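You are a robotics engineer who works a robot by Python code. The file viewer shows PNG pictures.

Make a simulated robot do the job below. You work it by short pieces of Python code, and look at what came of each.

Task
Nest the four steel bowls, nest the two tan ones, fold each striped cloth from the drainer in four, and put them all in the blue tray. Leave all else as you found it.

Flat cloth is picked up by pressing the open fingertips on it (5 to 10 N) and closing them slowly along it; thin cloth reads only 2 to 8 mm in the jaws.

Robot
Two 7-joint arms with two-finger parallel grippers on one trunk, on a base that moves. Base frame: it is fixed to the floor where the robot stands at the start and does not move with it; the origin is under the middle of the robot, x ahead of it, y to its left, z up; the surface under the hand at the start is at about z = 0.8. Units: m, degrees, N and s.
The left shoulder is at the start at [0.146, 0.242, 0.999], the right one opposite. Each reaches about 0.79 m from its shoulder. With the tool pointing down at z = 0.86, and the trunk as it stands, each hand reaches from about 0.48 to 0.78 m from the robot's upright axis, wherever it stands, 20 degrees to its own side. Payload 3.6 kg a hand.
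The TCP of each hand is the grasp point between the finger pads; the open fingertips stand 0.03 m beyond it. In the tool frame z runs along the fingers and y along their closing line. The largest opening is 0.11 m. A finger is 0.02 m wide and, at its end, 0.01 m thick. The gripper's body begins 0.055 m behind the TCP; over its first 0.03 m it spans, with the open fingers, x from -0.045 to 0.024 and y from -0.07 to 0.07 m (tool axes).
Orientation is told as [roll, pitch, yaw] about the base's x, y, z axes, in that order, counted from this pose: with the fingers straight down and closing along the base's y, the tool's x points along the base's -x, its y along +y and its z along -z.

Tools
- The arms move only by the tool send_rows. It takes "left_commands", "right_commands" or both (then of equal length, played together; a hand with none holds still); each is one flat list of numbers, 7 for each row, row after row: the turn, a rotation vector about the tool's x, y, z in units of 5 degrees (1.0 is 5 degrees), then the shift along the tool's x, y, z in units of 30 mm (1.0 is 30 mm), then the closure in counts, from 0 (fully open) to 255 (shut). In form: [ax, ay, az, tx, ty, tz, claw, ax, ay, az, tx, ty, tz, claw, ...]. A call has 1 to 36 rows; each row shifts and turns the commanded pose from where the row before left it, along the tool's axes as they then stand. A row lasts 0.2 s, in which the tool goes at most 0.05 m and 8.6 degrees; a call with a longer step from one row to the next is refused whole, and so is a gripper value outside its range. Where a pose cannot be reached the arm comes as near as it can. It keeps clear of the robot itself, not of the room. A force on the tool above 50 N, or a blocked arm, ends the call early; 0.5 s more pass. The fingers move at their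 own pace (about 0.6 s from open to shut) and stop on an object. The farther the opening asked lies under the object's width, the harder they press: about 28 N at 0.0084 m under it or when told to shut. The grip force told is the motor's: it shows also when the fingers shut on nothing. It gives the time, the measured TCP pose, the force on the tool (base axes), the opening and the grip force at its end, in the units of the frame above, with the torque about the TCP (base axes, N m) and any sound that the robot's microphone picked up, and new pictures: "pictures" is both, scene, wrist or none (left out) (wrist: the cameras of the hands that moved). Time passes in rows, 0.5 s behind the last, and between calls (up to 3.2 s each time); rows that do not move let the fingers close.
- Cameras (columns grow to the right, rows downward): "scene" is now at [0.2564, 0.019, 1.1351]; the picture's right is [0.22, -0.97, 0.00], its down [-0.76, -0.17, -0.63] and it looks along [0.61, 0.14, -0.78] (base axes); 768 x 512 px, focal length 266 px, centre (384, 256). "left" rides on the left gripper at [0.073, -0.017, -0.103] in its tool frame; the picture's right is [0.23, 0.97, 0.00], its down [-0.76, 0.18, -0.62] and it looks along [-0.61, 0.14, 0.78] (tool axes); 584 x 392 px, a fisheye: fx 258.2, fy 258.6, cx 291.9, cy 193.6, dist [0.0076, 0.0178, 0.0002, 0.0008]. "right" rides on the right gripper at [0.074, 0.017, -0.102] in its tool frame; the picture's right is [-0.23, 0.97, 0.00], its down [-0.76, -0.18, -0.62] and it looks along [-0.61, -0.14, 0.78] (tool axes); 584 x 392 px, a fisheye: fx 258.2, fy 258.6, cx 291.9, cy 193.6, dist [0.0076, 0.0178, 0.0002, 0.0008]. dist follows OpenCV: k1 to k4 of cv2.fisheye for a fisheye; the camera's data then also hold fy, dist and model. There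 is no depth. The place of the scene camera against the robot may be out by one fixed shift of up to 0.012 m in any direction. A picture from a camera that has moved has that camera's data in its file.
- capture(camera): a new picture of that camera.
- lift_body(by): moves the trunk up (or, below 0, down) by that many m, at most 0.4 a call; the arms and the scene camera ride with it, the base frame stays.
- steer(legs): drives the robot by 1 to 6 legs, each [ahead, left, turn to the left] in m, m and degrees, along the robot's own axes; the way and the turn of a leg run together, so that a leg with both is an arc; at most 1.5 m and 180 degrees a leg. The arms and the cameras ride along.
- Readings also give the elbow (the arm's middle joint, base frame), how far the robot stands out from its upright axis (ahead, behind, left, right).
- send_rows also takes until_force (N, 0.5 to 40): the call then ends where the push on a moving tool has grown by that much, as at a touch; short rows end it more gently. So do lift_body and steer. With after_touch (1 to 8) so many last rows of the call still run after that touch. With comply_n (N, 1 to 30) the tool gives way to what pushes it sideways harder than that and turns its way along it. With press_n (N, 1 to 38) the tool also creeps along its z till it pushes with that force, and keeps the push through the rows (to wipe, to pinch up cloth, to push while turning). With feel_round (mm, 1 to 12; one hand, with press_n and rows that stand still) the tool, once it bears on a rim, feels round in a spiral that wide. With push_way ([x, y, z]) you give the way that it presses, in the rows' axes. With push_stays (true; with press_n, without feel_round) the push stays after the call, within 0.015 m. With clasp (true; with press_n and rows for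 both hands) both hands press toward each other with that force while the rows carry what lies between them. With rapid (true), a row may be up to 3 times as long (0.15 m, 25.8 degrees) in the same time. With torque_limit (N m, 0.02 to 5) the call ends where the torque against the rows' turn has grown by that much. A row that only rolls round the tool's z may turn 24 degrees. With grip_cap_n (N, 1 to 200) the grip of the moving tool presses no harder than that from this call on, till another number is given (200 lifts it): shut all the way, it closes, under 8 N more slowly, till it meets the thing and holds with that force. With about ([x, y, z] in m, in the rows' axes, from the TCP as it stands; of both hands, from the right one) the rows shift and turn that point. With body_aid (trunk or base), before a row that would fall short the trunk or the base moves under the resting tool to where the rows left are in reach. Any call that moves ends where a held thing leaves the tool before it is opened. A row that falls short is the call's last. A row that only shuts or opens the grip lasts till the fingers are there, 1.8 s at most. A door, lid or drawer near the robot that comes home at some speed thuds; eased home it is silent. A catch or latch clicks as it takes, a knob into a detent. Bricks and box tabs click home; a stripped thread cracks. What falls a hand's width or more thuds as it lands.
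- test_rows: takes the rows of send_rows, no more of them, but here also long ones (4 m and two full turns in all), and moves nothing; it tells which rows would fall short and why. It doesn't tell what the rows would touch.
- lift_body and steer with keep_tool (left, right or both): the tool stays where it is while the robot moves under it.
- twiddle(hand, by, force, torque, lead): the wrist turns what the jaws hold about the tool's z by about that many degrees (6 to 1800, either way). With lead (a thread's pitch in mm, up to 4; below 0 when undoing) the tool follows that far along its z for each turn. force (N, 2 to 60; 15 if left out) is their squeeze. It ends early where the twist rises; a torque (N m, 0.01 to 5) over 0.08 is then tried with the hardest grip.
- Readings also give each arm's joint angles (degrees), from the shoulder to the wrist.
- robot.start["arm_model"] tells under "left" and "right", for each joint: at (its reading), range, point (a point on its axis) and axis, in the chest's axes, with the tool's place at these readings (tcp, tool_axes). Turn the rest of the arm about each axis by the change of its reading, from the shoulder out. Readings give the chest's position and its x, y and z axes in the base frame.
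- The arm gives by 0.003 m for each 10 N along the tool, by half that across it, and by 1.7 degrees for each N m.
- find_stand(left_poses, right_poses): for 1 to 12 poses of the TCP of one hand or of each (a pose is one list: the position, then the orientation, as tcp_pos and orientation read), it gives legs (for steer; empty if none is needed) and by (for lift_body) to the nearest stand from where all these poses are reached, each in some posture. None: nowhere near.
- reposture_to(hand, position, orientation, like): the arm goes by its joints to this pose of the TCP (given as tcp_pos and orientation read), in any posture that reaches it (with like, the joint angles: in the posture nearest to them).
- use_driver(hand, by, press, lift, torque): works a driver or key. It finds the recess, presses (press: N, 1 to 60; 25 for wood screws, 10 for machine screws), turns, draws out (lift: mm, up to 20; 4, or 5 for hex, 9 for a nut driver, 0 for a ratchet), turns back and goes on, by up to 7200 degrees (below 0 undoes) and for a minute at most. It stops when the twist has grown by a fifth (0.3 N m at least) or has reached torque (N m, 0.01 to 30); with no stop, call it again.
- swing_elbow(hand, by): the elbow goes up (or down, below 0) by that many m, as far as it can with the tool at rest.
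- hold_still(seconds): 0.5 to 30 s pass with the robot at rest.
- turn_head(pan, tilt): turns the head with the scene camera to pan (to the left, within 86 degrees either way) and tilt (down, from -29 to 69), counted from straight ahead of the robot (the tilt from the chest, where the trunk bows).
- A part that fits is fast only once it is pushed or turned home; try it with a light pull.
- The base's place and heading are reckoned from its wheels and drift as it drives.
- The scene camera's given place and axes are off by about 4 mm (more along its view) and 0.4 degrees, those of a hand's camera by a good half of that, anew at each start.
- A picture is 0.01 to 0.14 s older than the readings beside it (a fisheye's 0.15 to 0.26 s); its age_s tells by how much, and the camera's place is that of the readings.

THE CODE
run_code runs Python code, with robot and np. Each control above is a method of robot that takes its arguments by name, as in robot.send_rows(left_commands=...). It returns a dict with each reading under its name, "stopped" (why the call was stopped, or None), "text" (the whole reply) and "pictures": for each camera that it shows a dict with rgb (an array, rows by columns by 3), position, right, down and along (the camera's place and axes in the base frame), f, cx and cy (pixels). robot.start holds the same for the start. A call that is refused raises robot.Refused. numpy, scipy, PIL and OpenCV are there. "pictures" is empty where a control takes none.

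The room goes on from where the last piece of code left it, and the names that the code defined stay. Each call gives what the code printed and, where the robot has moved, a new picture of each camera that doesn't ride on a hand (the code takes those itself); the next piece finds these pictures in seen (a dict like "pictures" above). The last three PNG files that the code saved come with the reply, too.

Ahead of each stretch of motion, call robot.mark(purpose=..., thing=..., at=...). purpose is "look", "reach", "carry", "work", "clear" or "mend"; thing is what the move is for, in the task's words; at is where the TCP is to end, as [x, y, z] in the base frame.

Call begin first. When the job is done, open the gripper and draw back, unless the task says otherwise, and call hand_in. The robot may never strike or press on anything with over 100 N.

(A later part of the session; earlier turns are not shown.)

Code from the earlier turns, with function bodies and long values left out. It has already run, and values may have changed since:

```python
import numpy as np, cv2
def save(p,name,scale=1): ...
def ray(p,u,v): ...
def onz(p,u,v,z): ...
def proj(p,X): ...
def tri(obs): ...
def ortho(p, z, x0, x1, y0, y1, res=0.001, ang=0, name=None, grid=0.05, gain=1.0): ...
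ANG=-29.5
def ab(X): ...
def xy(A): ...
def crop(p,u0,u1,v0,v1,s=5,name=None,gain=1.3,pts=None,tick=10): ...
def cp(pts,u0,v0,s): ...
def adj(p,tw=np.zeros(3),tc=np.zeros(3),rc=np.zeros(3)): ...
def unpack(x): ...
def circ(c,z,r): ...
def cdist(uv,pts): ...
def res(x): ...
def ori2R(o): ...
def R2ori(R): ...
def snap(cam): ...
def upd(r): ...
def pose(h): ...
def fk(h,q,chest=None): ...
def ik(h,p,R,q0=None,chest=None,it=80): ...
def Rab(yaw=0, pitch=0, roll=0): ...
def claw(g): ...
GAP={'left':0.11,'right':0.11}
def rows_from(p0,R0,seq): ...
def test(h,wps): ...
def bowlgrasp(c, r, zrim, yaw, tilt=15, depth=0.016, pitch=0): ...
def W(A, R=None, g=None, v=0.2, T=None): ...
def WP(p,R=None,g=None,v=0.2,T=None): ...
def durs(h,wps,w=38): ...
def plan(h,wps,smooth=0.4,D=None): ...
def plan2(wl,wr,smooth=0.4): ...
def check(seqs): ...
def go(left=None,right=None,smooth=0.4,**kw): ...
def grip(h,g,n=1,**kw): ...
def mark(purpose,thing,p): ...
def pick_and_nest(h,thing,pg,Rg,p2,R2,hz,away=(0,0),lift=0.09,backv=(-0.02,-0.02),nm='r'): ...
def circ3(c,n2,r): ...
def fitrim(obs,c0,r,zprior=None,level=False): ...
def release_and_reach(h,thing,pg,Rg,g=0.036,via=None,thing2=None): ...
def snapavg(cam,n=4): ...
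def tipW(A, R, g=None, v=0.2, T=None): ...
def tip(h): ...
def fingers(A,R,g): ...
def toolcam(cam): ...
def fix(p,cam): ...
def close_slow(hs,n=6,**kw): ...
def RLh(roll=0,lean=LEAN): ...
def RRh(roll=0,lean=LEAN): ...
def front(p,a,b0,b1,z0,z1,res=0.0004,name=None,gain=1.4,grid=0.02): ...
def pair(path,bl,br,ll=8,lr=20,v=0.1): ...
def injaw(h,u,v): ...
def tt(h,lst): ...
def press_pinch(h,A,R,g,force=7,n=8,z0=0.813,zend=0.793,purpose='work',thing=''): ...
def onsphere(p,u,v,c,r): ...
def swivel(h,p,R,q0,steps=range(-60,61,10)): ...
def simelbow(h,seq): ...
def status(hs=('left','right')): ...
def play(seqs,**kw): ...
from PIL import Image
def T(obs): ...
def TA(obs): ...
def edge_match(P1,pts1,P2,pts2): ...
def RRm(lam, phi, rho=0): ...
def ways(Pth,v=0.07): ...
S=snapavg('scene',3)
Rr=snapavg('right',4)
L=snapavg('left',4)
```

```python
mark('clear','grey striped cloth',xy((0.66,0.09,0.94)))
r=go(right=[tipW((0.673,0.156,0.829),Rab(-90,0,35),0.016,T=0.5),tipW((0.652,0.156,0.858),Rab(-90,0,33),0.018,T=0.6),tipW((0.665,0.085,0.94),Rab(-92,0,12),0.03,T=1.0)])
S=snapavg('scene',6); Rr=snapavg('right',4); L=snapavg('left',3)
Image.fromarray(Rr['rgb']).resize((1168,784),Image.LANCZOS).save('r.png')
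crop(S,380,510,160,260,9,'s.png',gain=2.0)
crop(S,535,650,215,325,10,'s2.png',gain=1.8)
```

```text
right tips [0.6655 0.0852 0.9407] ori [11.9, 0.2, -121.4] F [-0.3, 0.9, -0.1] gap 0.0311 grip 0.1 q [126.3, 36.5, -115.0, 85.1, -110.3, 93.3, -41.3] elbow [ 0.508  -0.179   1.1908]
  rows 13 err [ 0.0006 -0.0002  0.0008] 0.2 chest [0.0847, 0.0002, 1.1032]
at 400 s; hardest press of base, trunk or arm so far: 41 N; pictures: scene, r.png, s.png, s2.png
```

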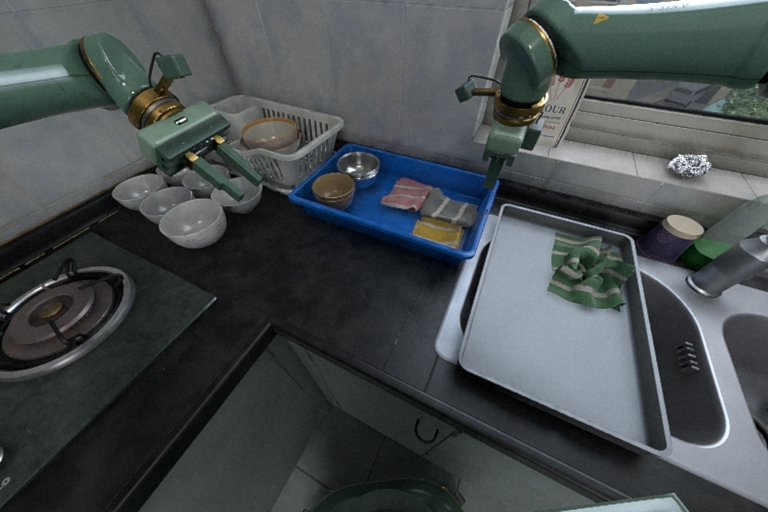

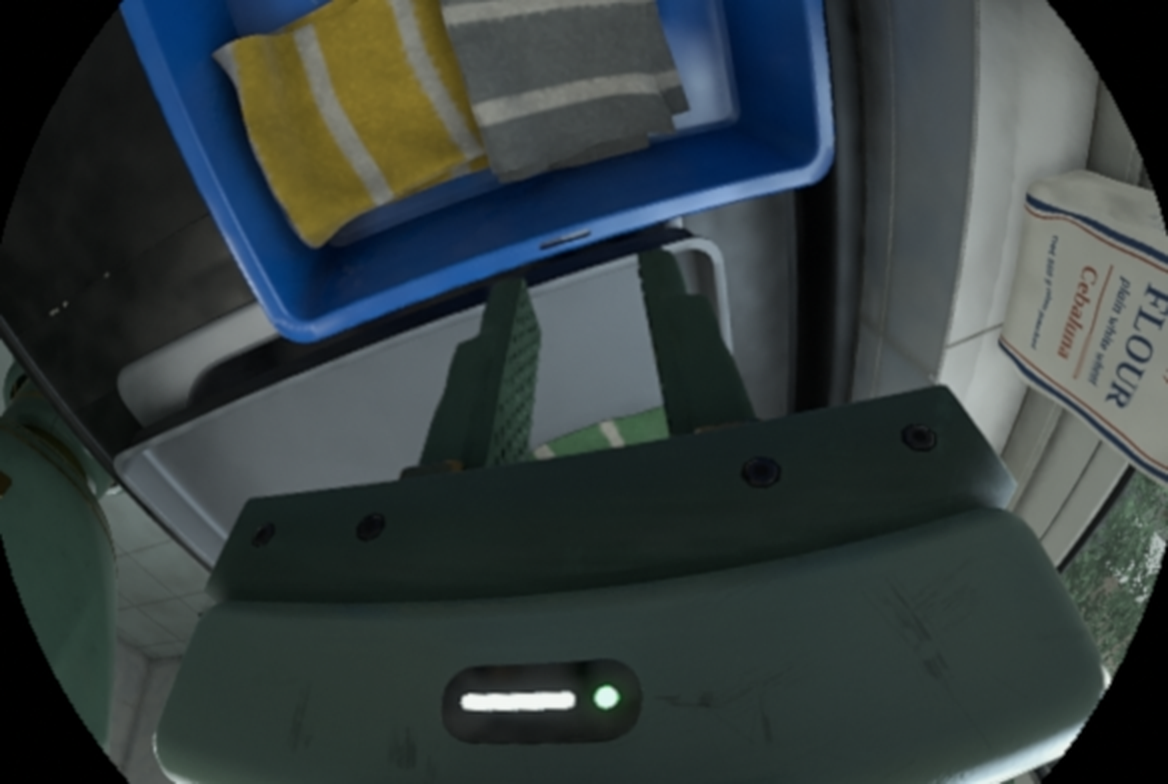

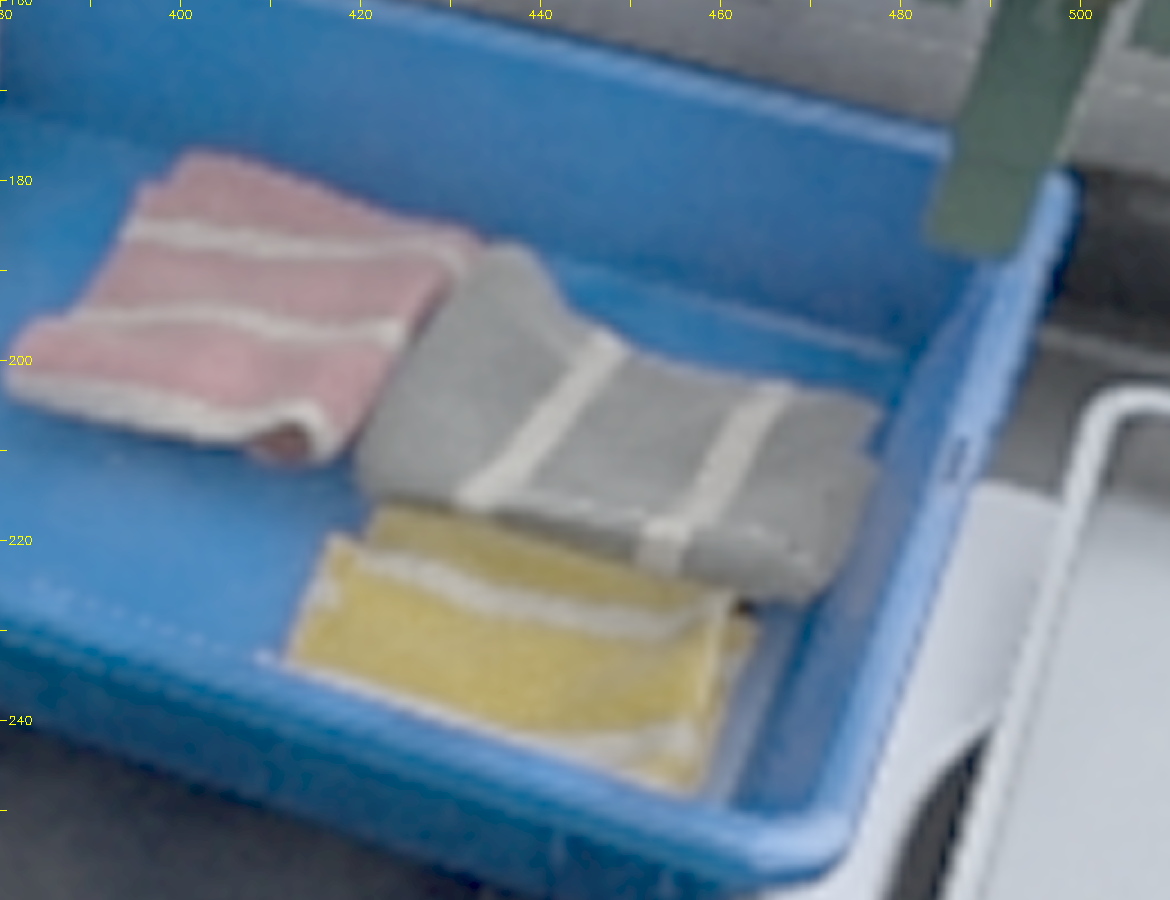

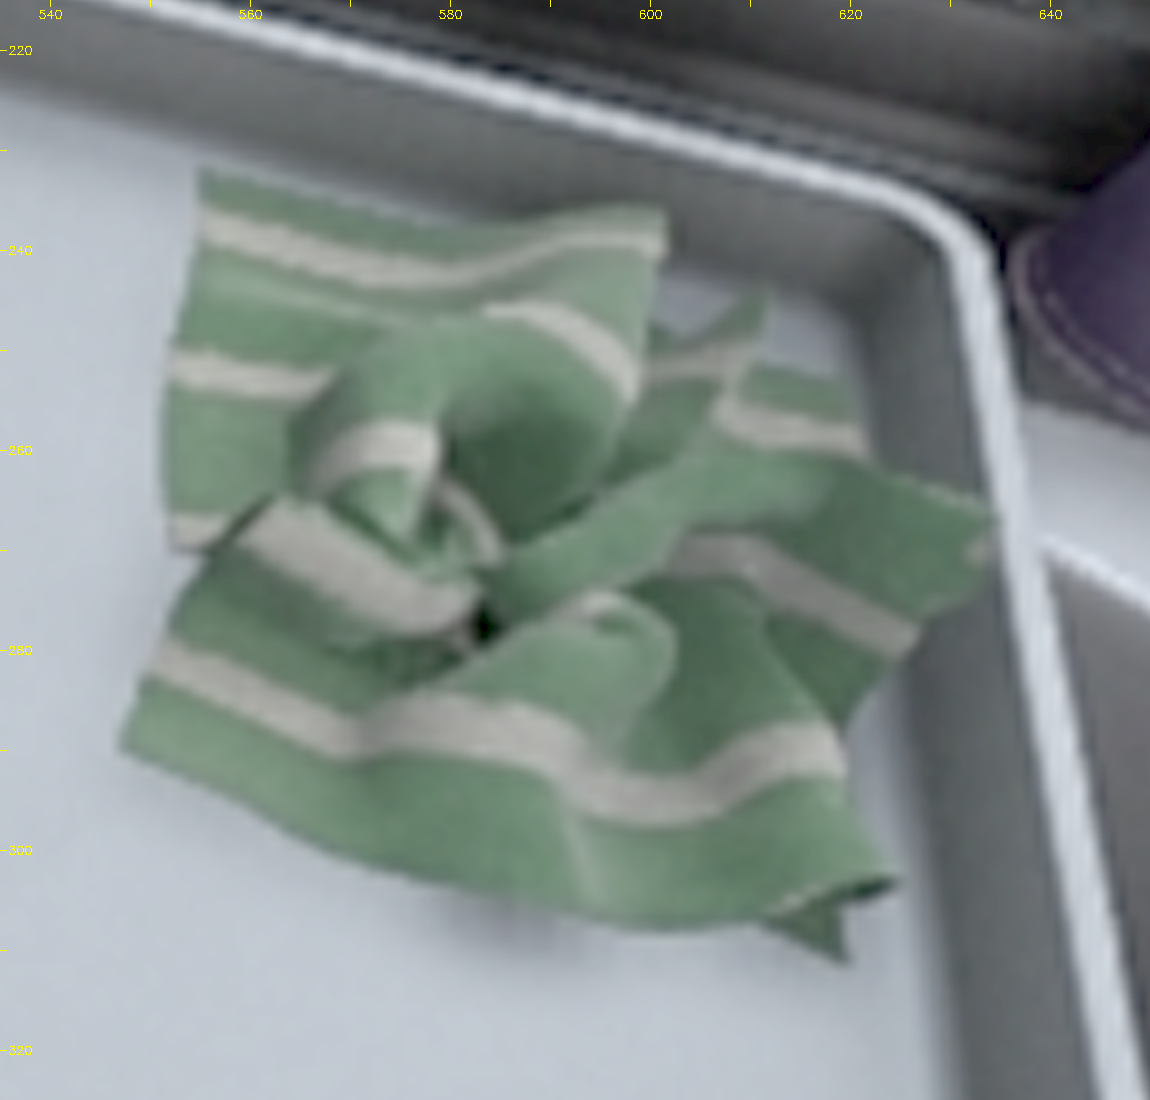

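```python
ortho(S,0.806,0.50,0.78,-0.26,-0.02,res=0.0003,ang=ANG,name='o.png',gain=1.6)
Sg=S
print(tt('right',[((0.62,-0.02,0.93),Rab(-180)),((0.58,-0.085,0.875),Rab(-270)),((0.58,-0.09,0.805),Rab(-270))]))
sq=plan2(None,[tipW((0.62,-0.02,0.93),Rab(-180),0.04,T=2.2),tipW((0.58,-0.085,0.875),Rab(-270),0.04,T=2.2),tipW((0.58,-0.09,0.805),Rab(-270),0.04,T=1)],0.4)
print(simelbow('right',sq['right']))
```

```text
every row is in reach
(array([1.19, 1.19, 1.19, 1.19, 1.19, 1.18, 1.18, 1.18, 1.18, 1.17, 1.17, 1.17, 1.16, 1.16, 1.15, 1.15, 1.15, 1.14, 1.14, 1.14, 1.13, 1.13, 1.12, 1.12, 1.12,
       1.11, 1.11, 1.11, 1.1 , 1.1 , 1.1 ]), array([ 107.,   71., -108.,  112., -121.,   91.,  134.]))
at 400 s; hardest press of base, trunk or arm so far: 41 N; pictures: scene, o.png
```

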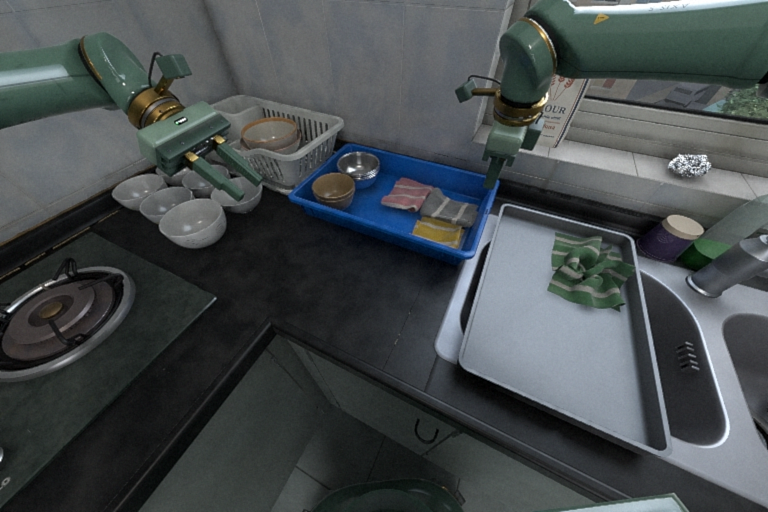

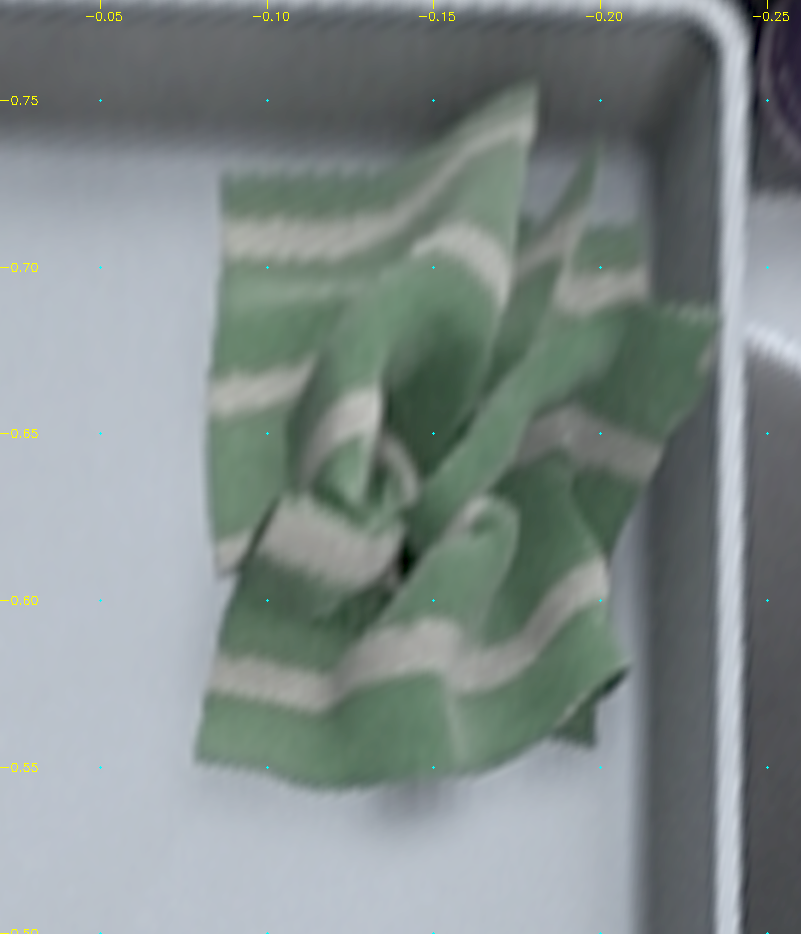

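```python
mark('reach','green striped cloth',xy((0.578,-0.09,0.81)))
r=go(right=[tipW((0.62,-0.02,0.93),Rab(-180),0.036,T=2.1),tipW((0.578,-0.082,0.875),Rab(-274),0.036,T=2.3)])
Rr=snapavg('right',5); S=snapavg('scene',4)
crop(Rr,170,410,0,200,5,'r.png',gain=1.8)
crop(S,520,650,215,325,9,'s.png',gain=1.8)
```

```text
right tips [ 0.5775 -0.0824  0.875 ] ori [0.0, 0.0, 56.7] F [0.0, 0.3, 0.1] gap 0.0372 grip 0.1 q [113.6, 71.3, -102.5, 114.0, -120.9, 104.0, 133.0] elbow [ 0.4592 -0.347   1.115 ]
  rows 27 err [-0.0006 -0.0001 -0.    ] 0.2 chest [0.0846, -0.0, 1.1031]
at 405 s; hardest press of base, trunk or arm so far: 41 N; pictures: scene, r.png, s.png
```

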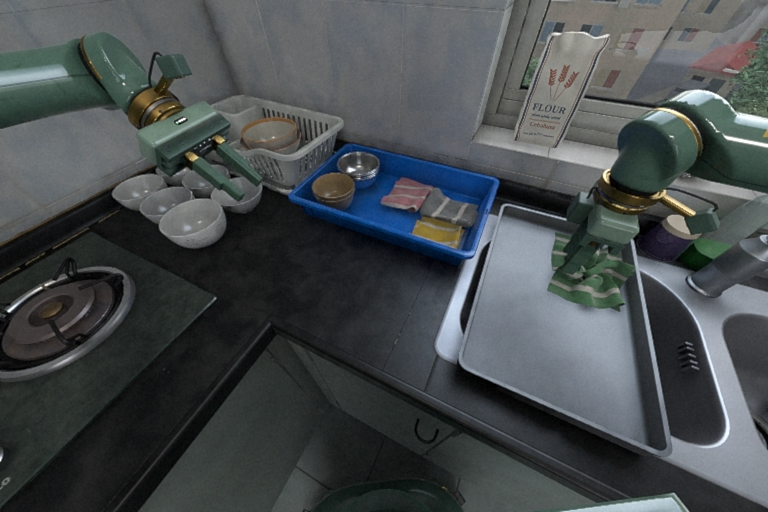

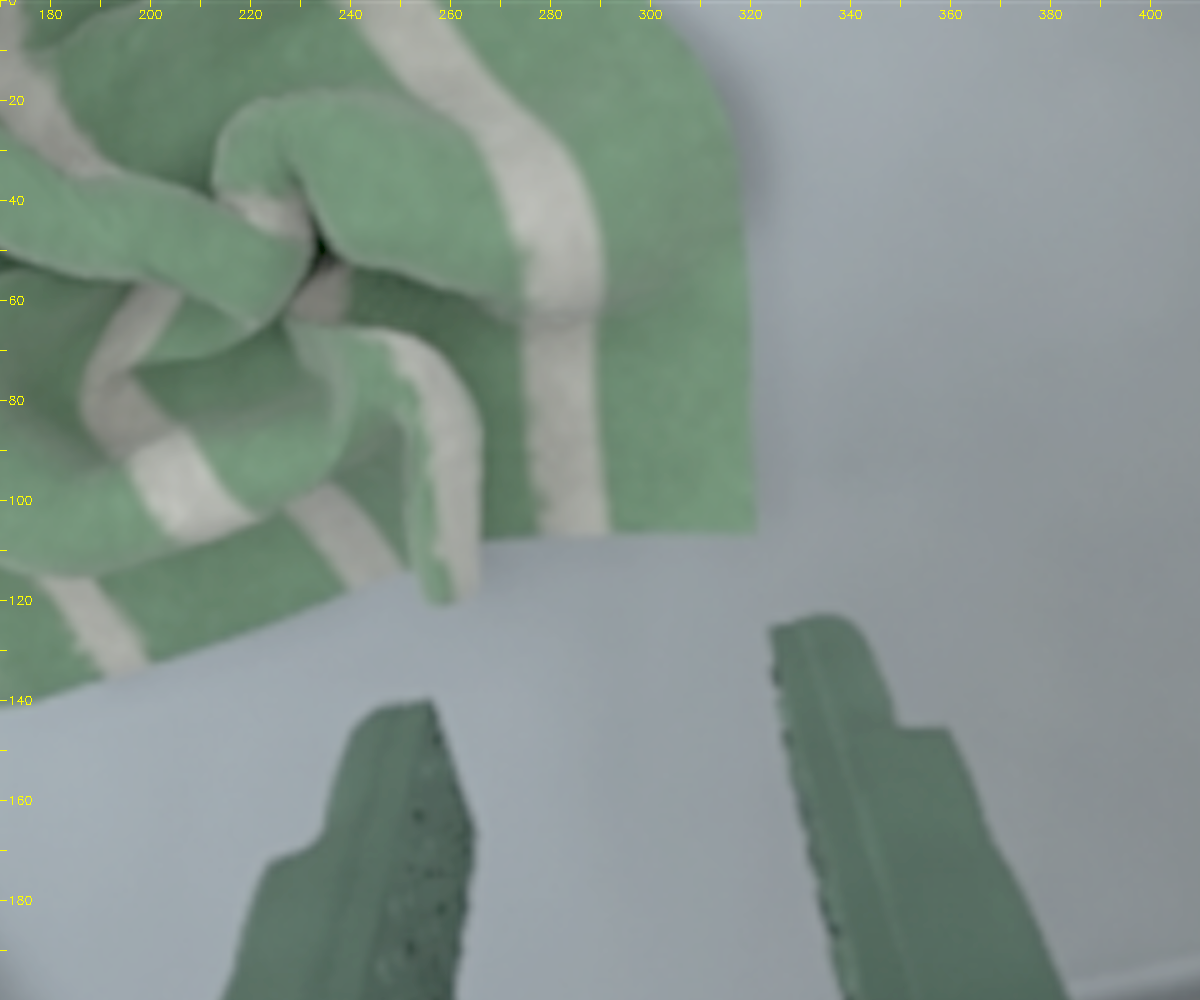

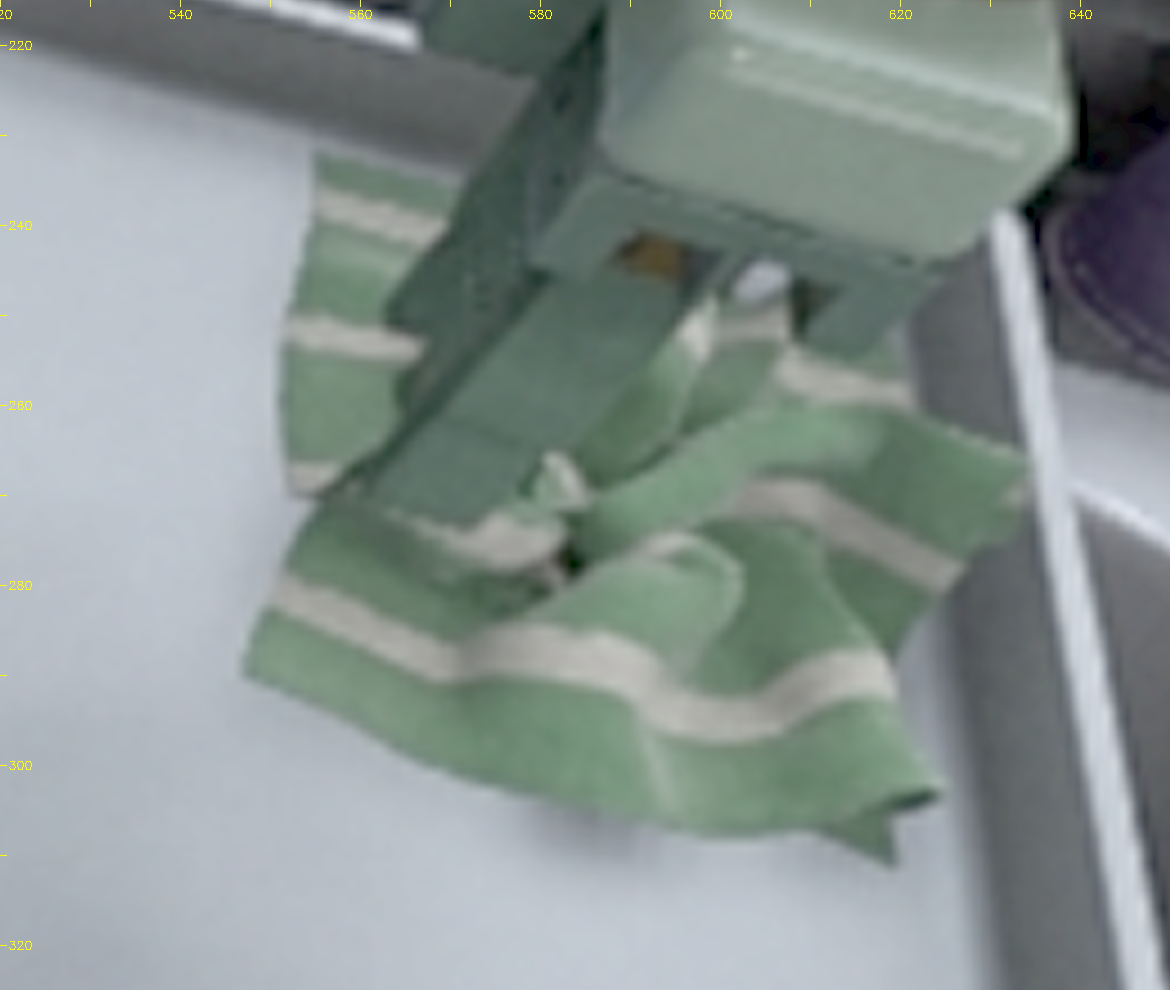

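```python
print('corner');TA([(Sg,547,289.7),(Rr,321.5,106.5)])
print('stripe1');TA([(Sg,550.5,280.5),(Rr,285,107)])
print('ridge');TA([(Sg,561,266.5),(Rr,261,120)])
print('stripe3');TA([(Sg,552,268),(Rr,245,116)])
for (u,v) in ((321.5,106.5),(320,70),(285,107),(282,70),(266,108),(245,116)):
    print((u,v),[np.round(ab(onz(Rr,u,v,z)),4).tolist() for z in (0.805,0.81)])
ortho(Rr,0.808,0.53,0.66,-0.17,-0.05,res=0.00015,ang=ANG,name='o.png',gain=1.6,grid=0.01)
```

```text
corner
[ 0.5541 -0.078   0.8055] [[-0.4, -0.5], [0.6, -1.3]]
stripe1
[ 0.5835 -0.0846  0.8015] [[-0.3, -0.5], [0.5, -1.2]]
ridge
[ 0.5995 -0.09    0.8306] [[-0.3, -0.6], [0.7, -1.5]]
stripe3
[ 0.6192 -0.0867  0.8002] [[-0.2, -0.3], [0.3, -0.7]]
(321.5, 106.5) [[0.5548, -0.0768, 0.805], [0.5549, -0.0787, 0.81]]
(320, 70) [[0.5483, -0.1071, 0.805], [0.5485, -0.1082, 0.81]]
(285, 107) [[0.5837, -0.0849, 0.805], [0.5831, -0.0865, 0.81]]
(282, 70) [[0.5765, -0.1153, 0.805], [0.5761, -0.1162, 0.81]]
(266, 108) [[0.5989, -0.0888, 0.805], [0.5979, -0.0903, 0.81]]
(245, 116) [[0.6182, -0.0877, 0.805], [0.6168, -0.0893, 0.81]]
at 405 s; hardest press of base, trunk or arm so far: 41 N; pictures: o.png
```

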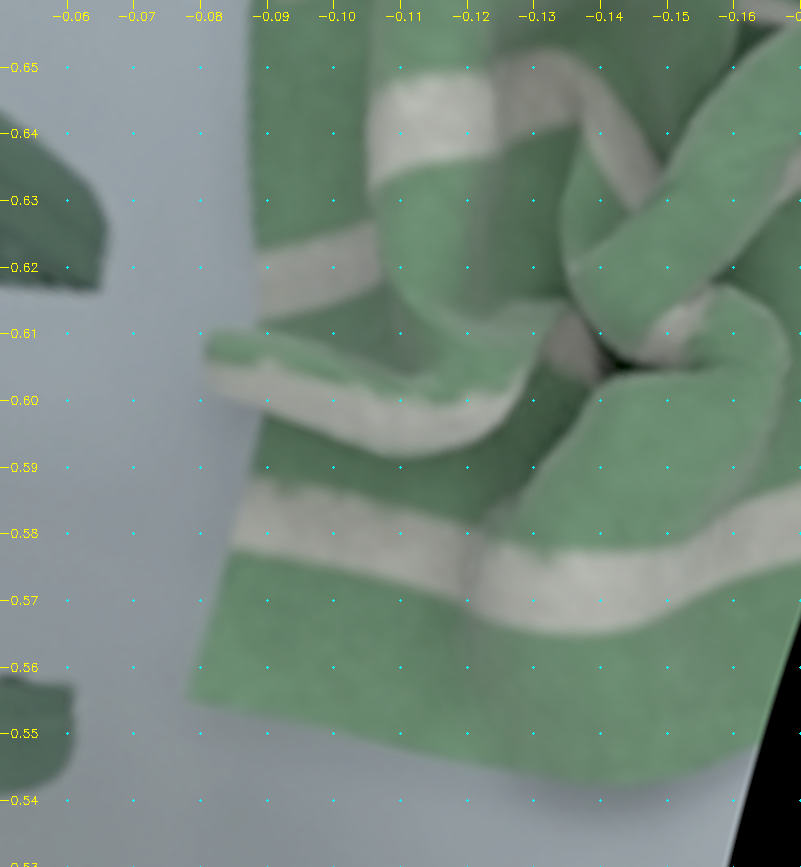

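```python
R2=Rr
mark('reach','green striped cloth',xy((0.70,-0.095,0.81)))
r=go(right=[tipW((0.698,-0.088,0.862),Rab(-272),0.045,T=1.2)])
Rr=snapavg('right',5); S=snapavg('scene',4)
crop(Rr,170,410,0,200,5,'r.png',gain=1.8)
ortho(Rr,0.806,0.64,0.78,-0.17,-0.05,res=0.00015,ang=ANG,name='o.png',gain=1.6,grid=0.01)
```

```text
right tips [ 0.6988 -0.0886  0.8611] ori [0.4, 0.1, 58.2] F [-0.1, 0.5, 0.0] gap 0.0451 grip 0.1 q [111.5, 59.0, -105.3, 80.4, -114.8, 99.6, 111.7] elbow [ 0.4935 -0.2895  1.117 ]
  rows 8 err [ 0.0006 -0.001  -0.0009] 0.5 chest [0.0847, -0.0001, 1.1031]
at 407 s; hardest press of base, trunk or arm so far: 41 N; pictures: scene, r.png, o.png
```

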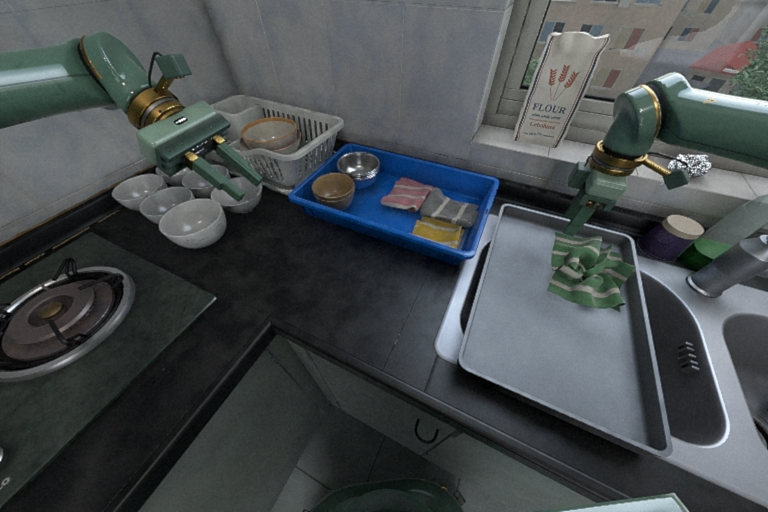

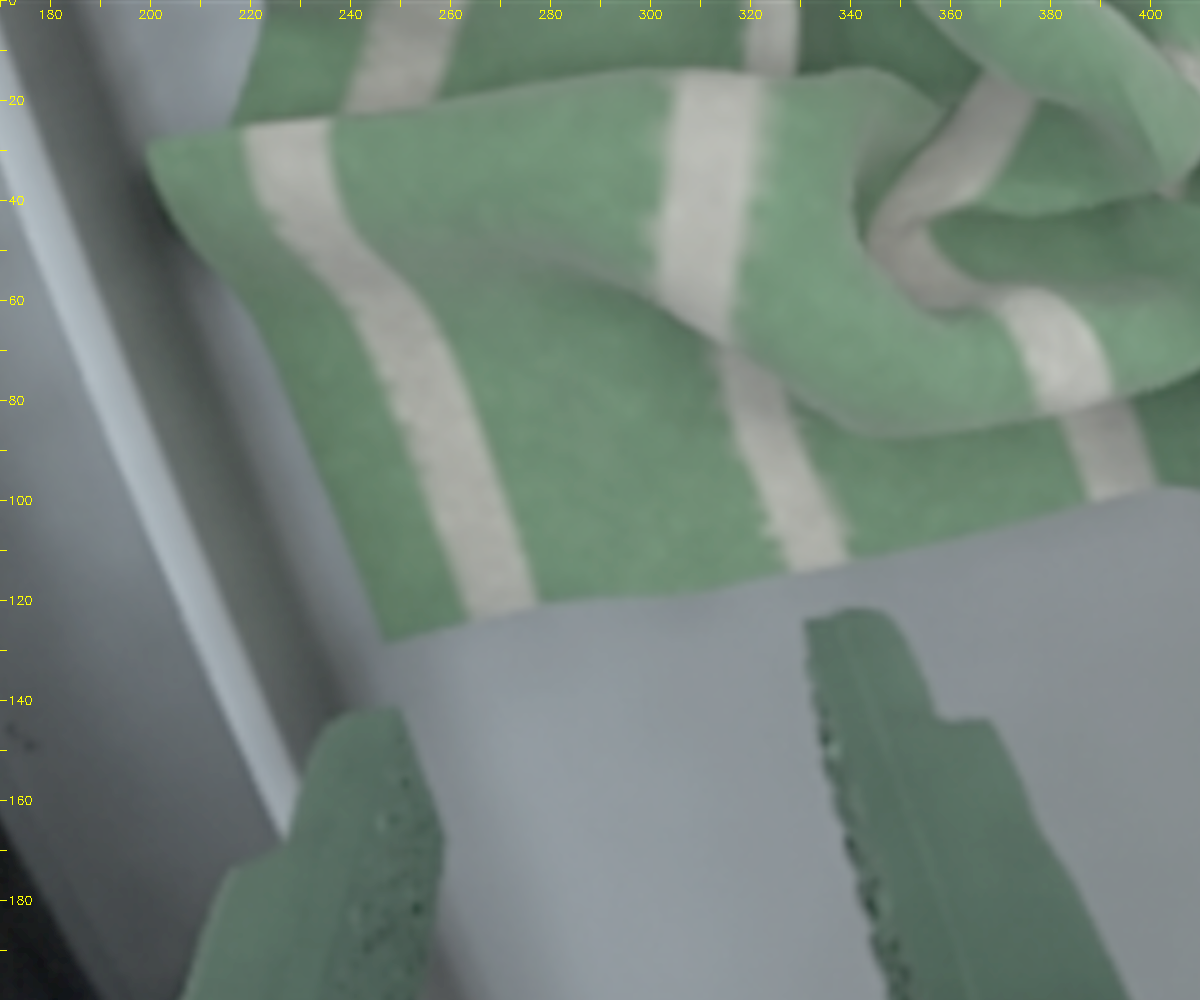

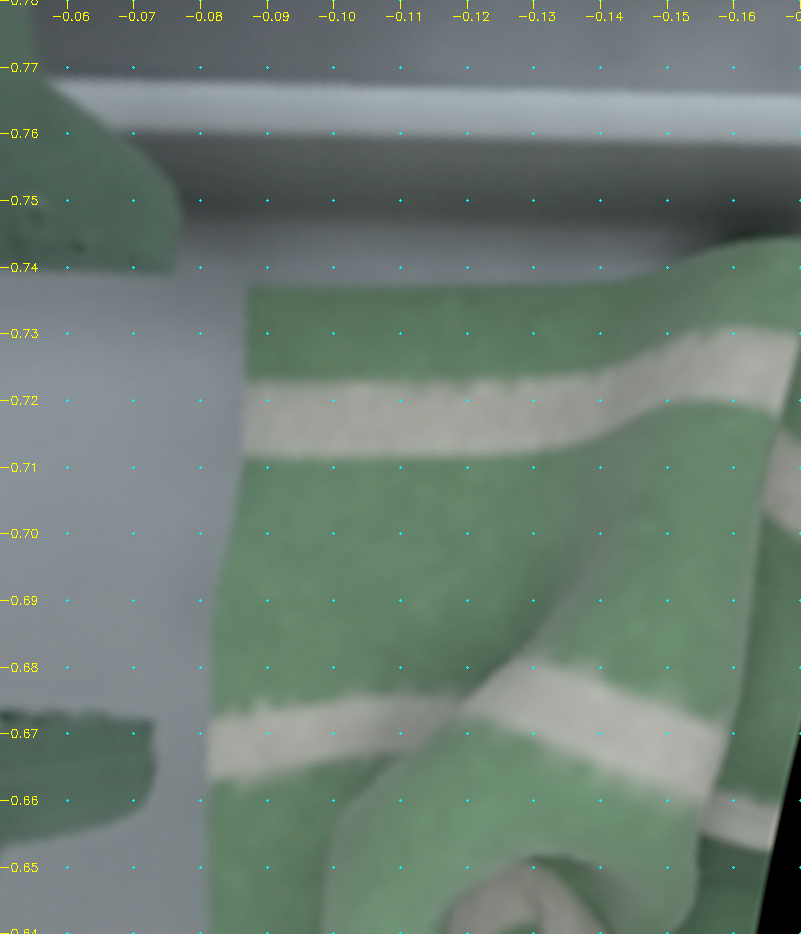

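```python
Rg=Rab(-272); Gp=(0.7055,-0.094)
mark('reach','green striped cloth',xy((*Gp,0.806)))
r=go(right=[tipW((*Gp,0.84),Rg,0.048,T=0.6)],quiet=True)
r=go(right=[tipW((*Gp,0.795),Rg,0.048,v=0.025)],smooth=0,until_force=4)
print(r['stopped'])
Rr=snapavg('right',4)
crop(Rr,170,410,40,240,5,'r.png',gain=1.8)
```

```text
STOPPED stopped in row 9 (right hand): the force on the tool changed by as much as was asked; the commanded pose now lies on the row's line, as far along as the tool got
right tips [ 0.7057 -0.0937  0.8091] ori [0.0, -0.1, 58.7] F [-0.4, 0.4, -0.2] gap 0.0481 grip 0.1 q [104.0, 58.2, -104.0, 77.3, -113.9, 91.6, 112.8] elbow [ 0.4962 -0.2845  1.0931]
  rows 10 err [0.0003 0.0001 0.0141] 0.2 chest [0.0844, -0.0, 1.1031]
stopped in row 9 (right hand): the force on the tool changed by as much as was asked; the commanded pose now lies on the row's line, as far along as the tool got
at 411 s; hardest press of base, trunk or arm so far: 41 N; pictures: scene, r.png
```

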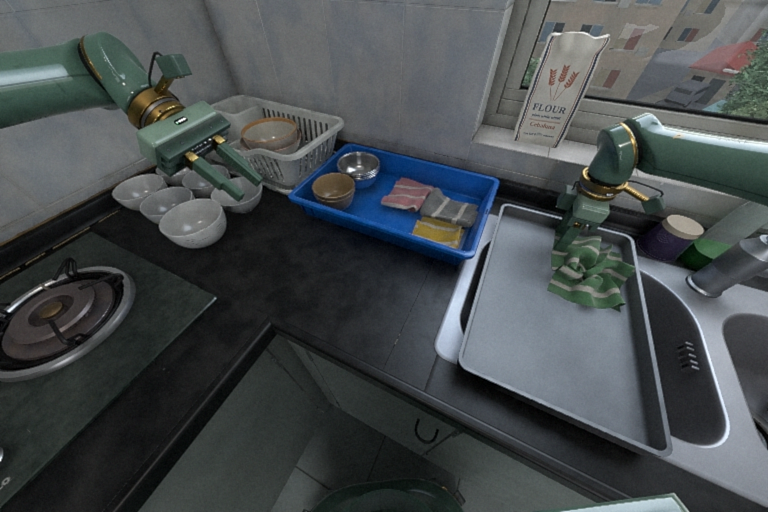

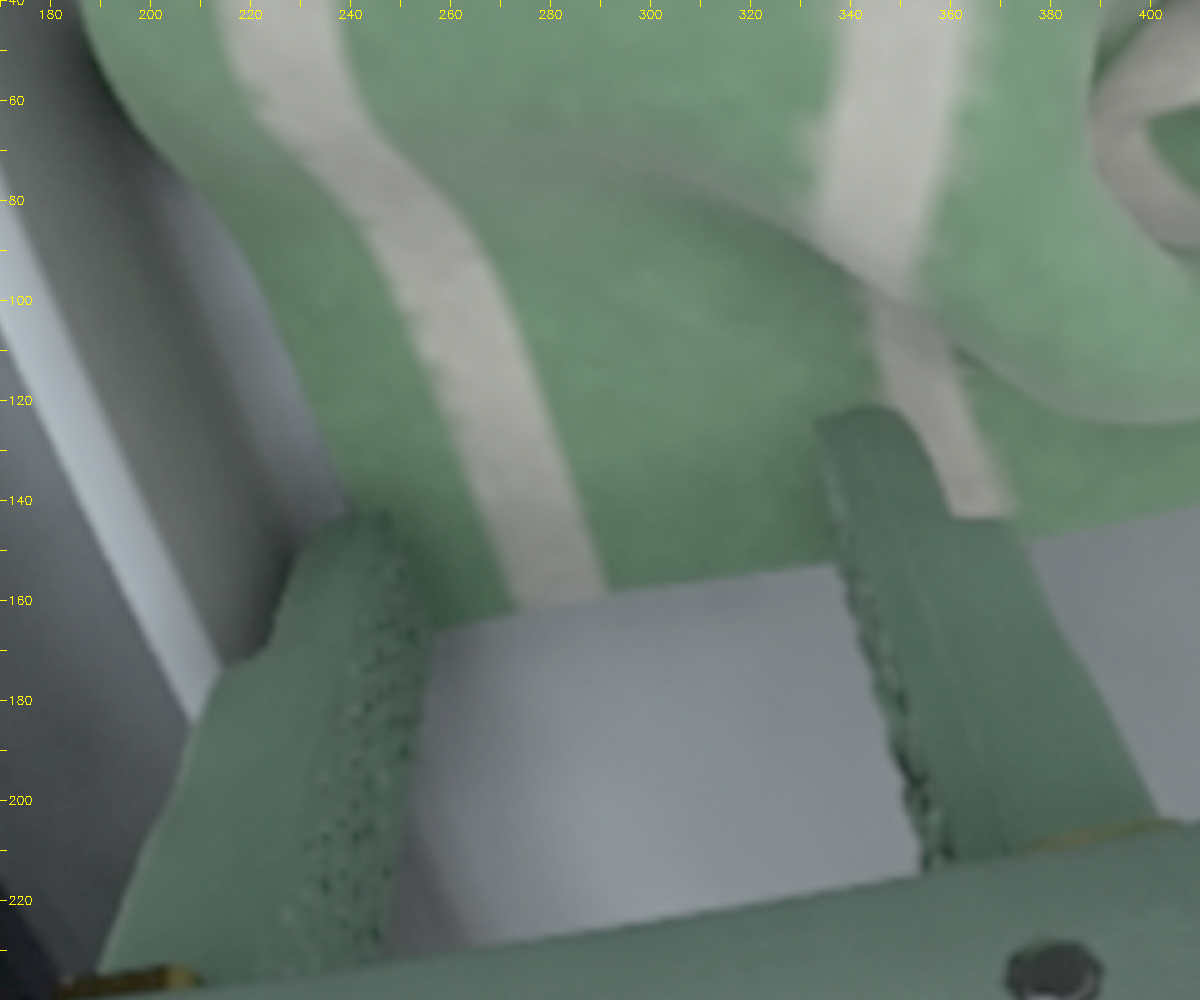

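```python
mark('work','green striped cloth',xy((*Gp,0.808)))
gs=[0.048,0.048]+list(np.linspace(0.048,0.0,10)[1:])+[0,0,0]
cmd=[]
for g in gs: cmd+=[0,0,0,0,0,0,float(claw(g))]
r=robot.send_rows(right_commands=cmd,press_n=7); upd(r); GAP['right']=0.0
print(r['stopped']); status()
Rr=snapavg('right',4); S=snapavg('scene',4)
crop(Rr,170,410,40,240,5,'r.png',gain=1.8)
crop(S,520,650,195,305,9,'s.png',gain=1.8)
```

```text
None
left tips [0.4084 0.4207 0.976 ] ori [-0.3, 50.1, 60.6] F [-0.1, -0.4, 0.0] gap 0.0309 grip 0.1 q [116.4, 35.1, -112.6, 61.4, -58.6, 108.7, -134.9] elbow [0.1254 0.5295 1.148 ]
right tips [ 0.7059 -0.0933  0.8086] ori [0.0, 0.0, 58.7] F [-1.4, 0.5, 5.7] gap 0.0023 grip 27.9 q [103.8, 58.0, -103.8, 77.0, -113.9, 91.6, 112.7] elbow [ 0.4968 -0.2831  1.0928]
at 414 s; hardest press of base, trunk or arm so far: 41 N; pictures: scene, r.png, s.png
```

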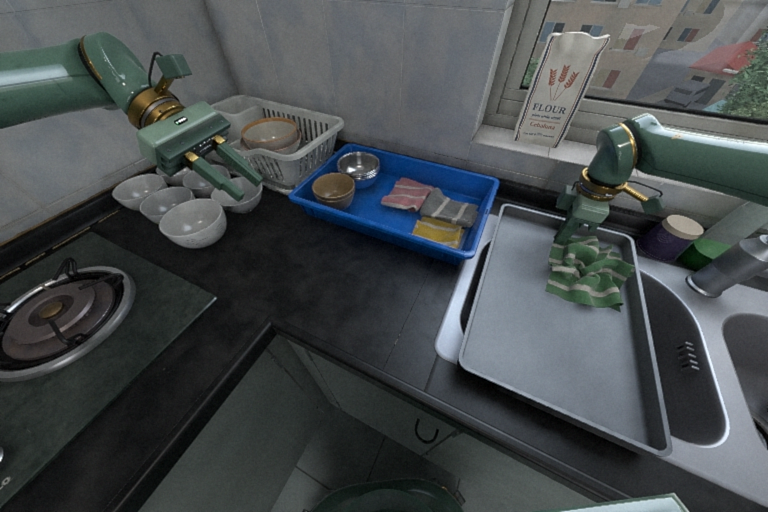

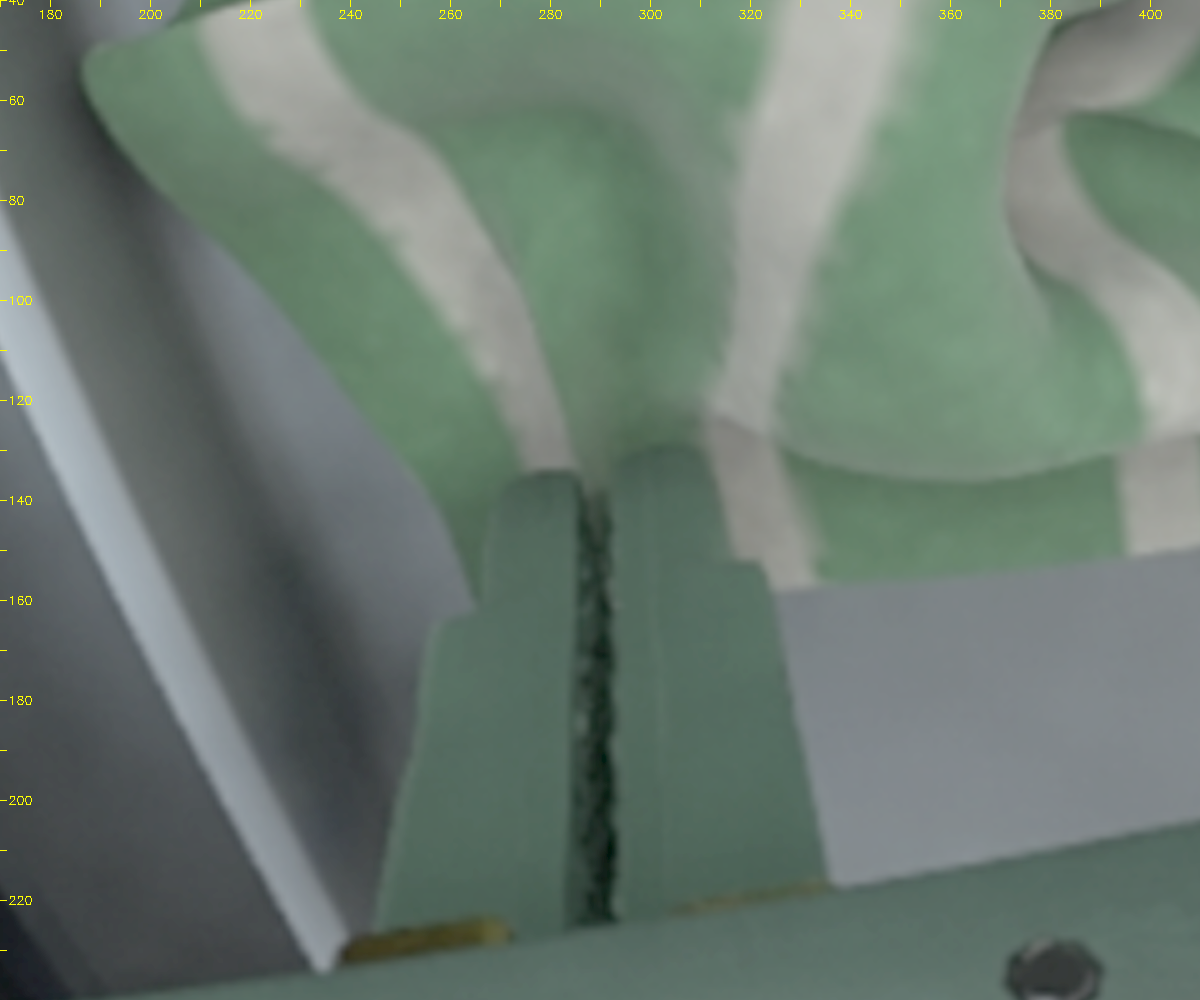

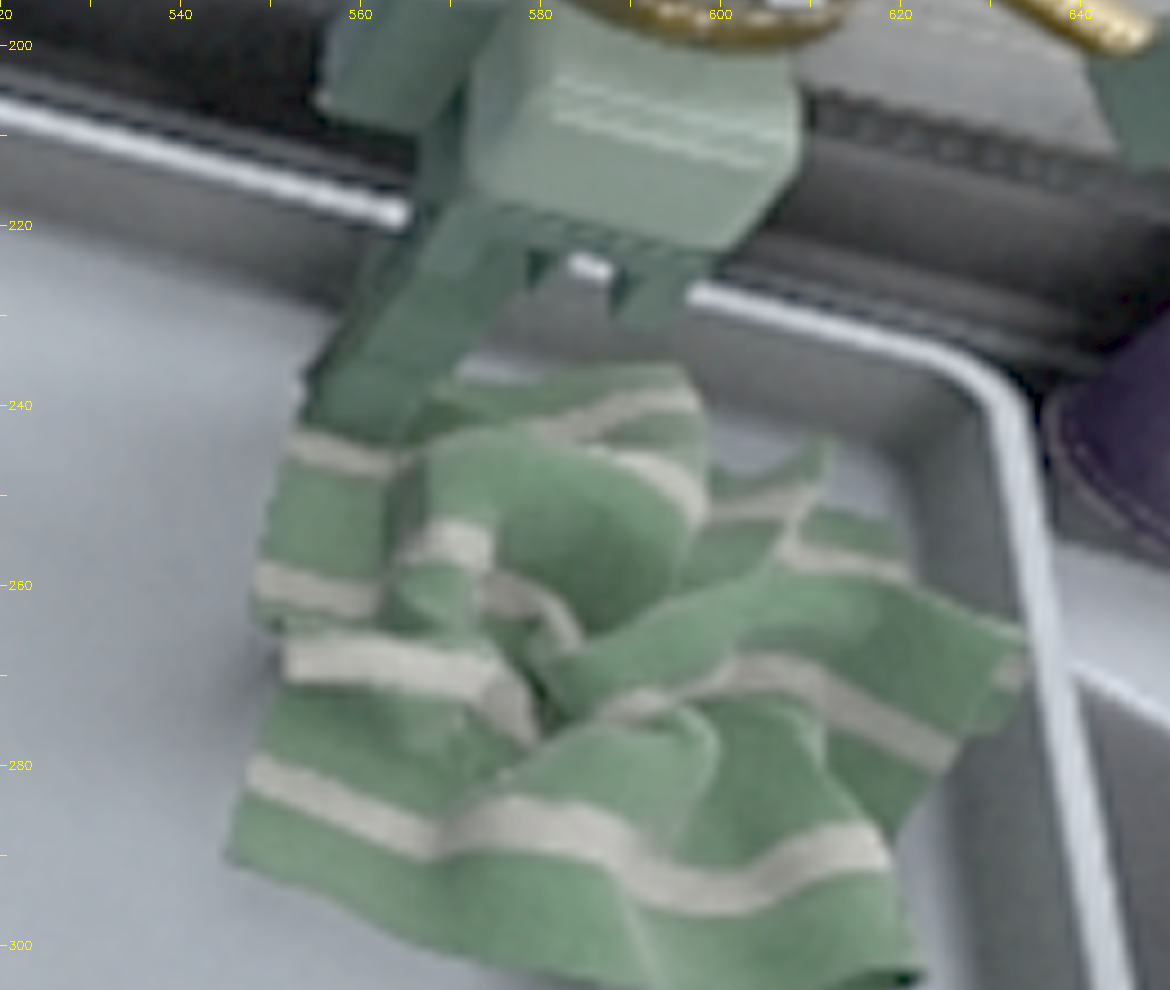

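```python
mark('carry','green striped cloth',xy((0.455,0.215,1.13)))
r=go(right=[tipW((0.703,-0.092,0.84),Rg,None,v=0.06),tipW((0.665,-0.075,0.93),Rab(-270),None,v=0.1)])
Rr=snapavg('right',3); S=snapavg('scene',3)
crop(Rr,170,410,0,220,5,'r.png',gain=1.8)
crop(S,530,660,160,320,7,'s.png',gain=1.8)
```

```text
right tips [ 0.6642 -0.0756  0.9264] ori [-0.3, 0.2, 60.2] F [-0.3, 0.3, -0.3] gap 0.0023 grip 28.2 q [119.3, 61.6, -103.2, 90.6, -118.7, 110.4, 112.3] elbow [ 0.4843 -0.3039  1.14  ]
  rows 10 err [-0.0011  0.     -0.0036] 0.5 chest [0.0848, -0.0, 1.1031]
at 417 s; hardest press of base, trunk or arm so far: 41 N; pictures: scene, r.png, s.png
```

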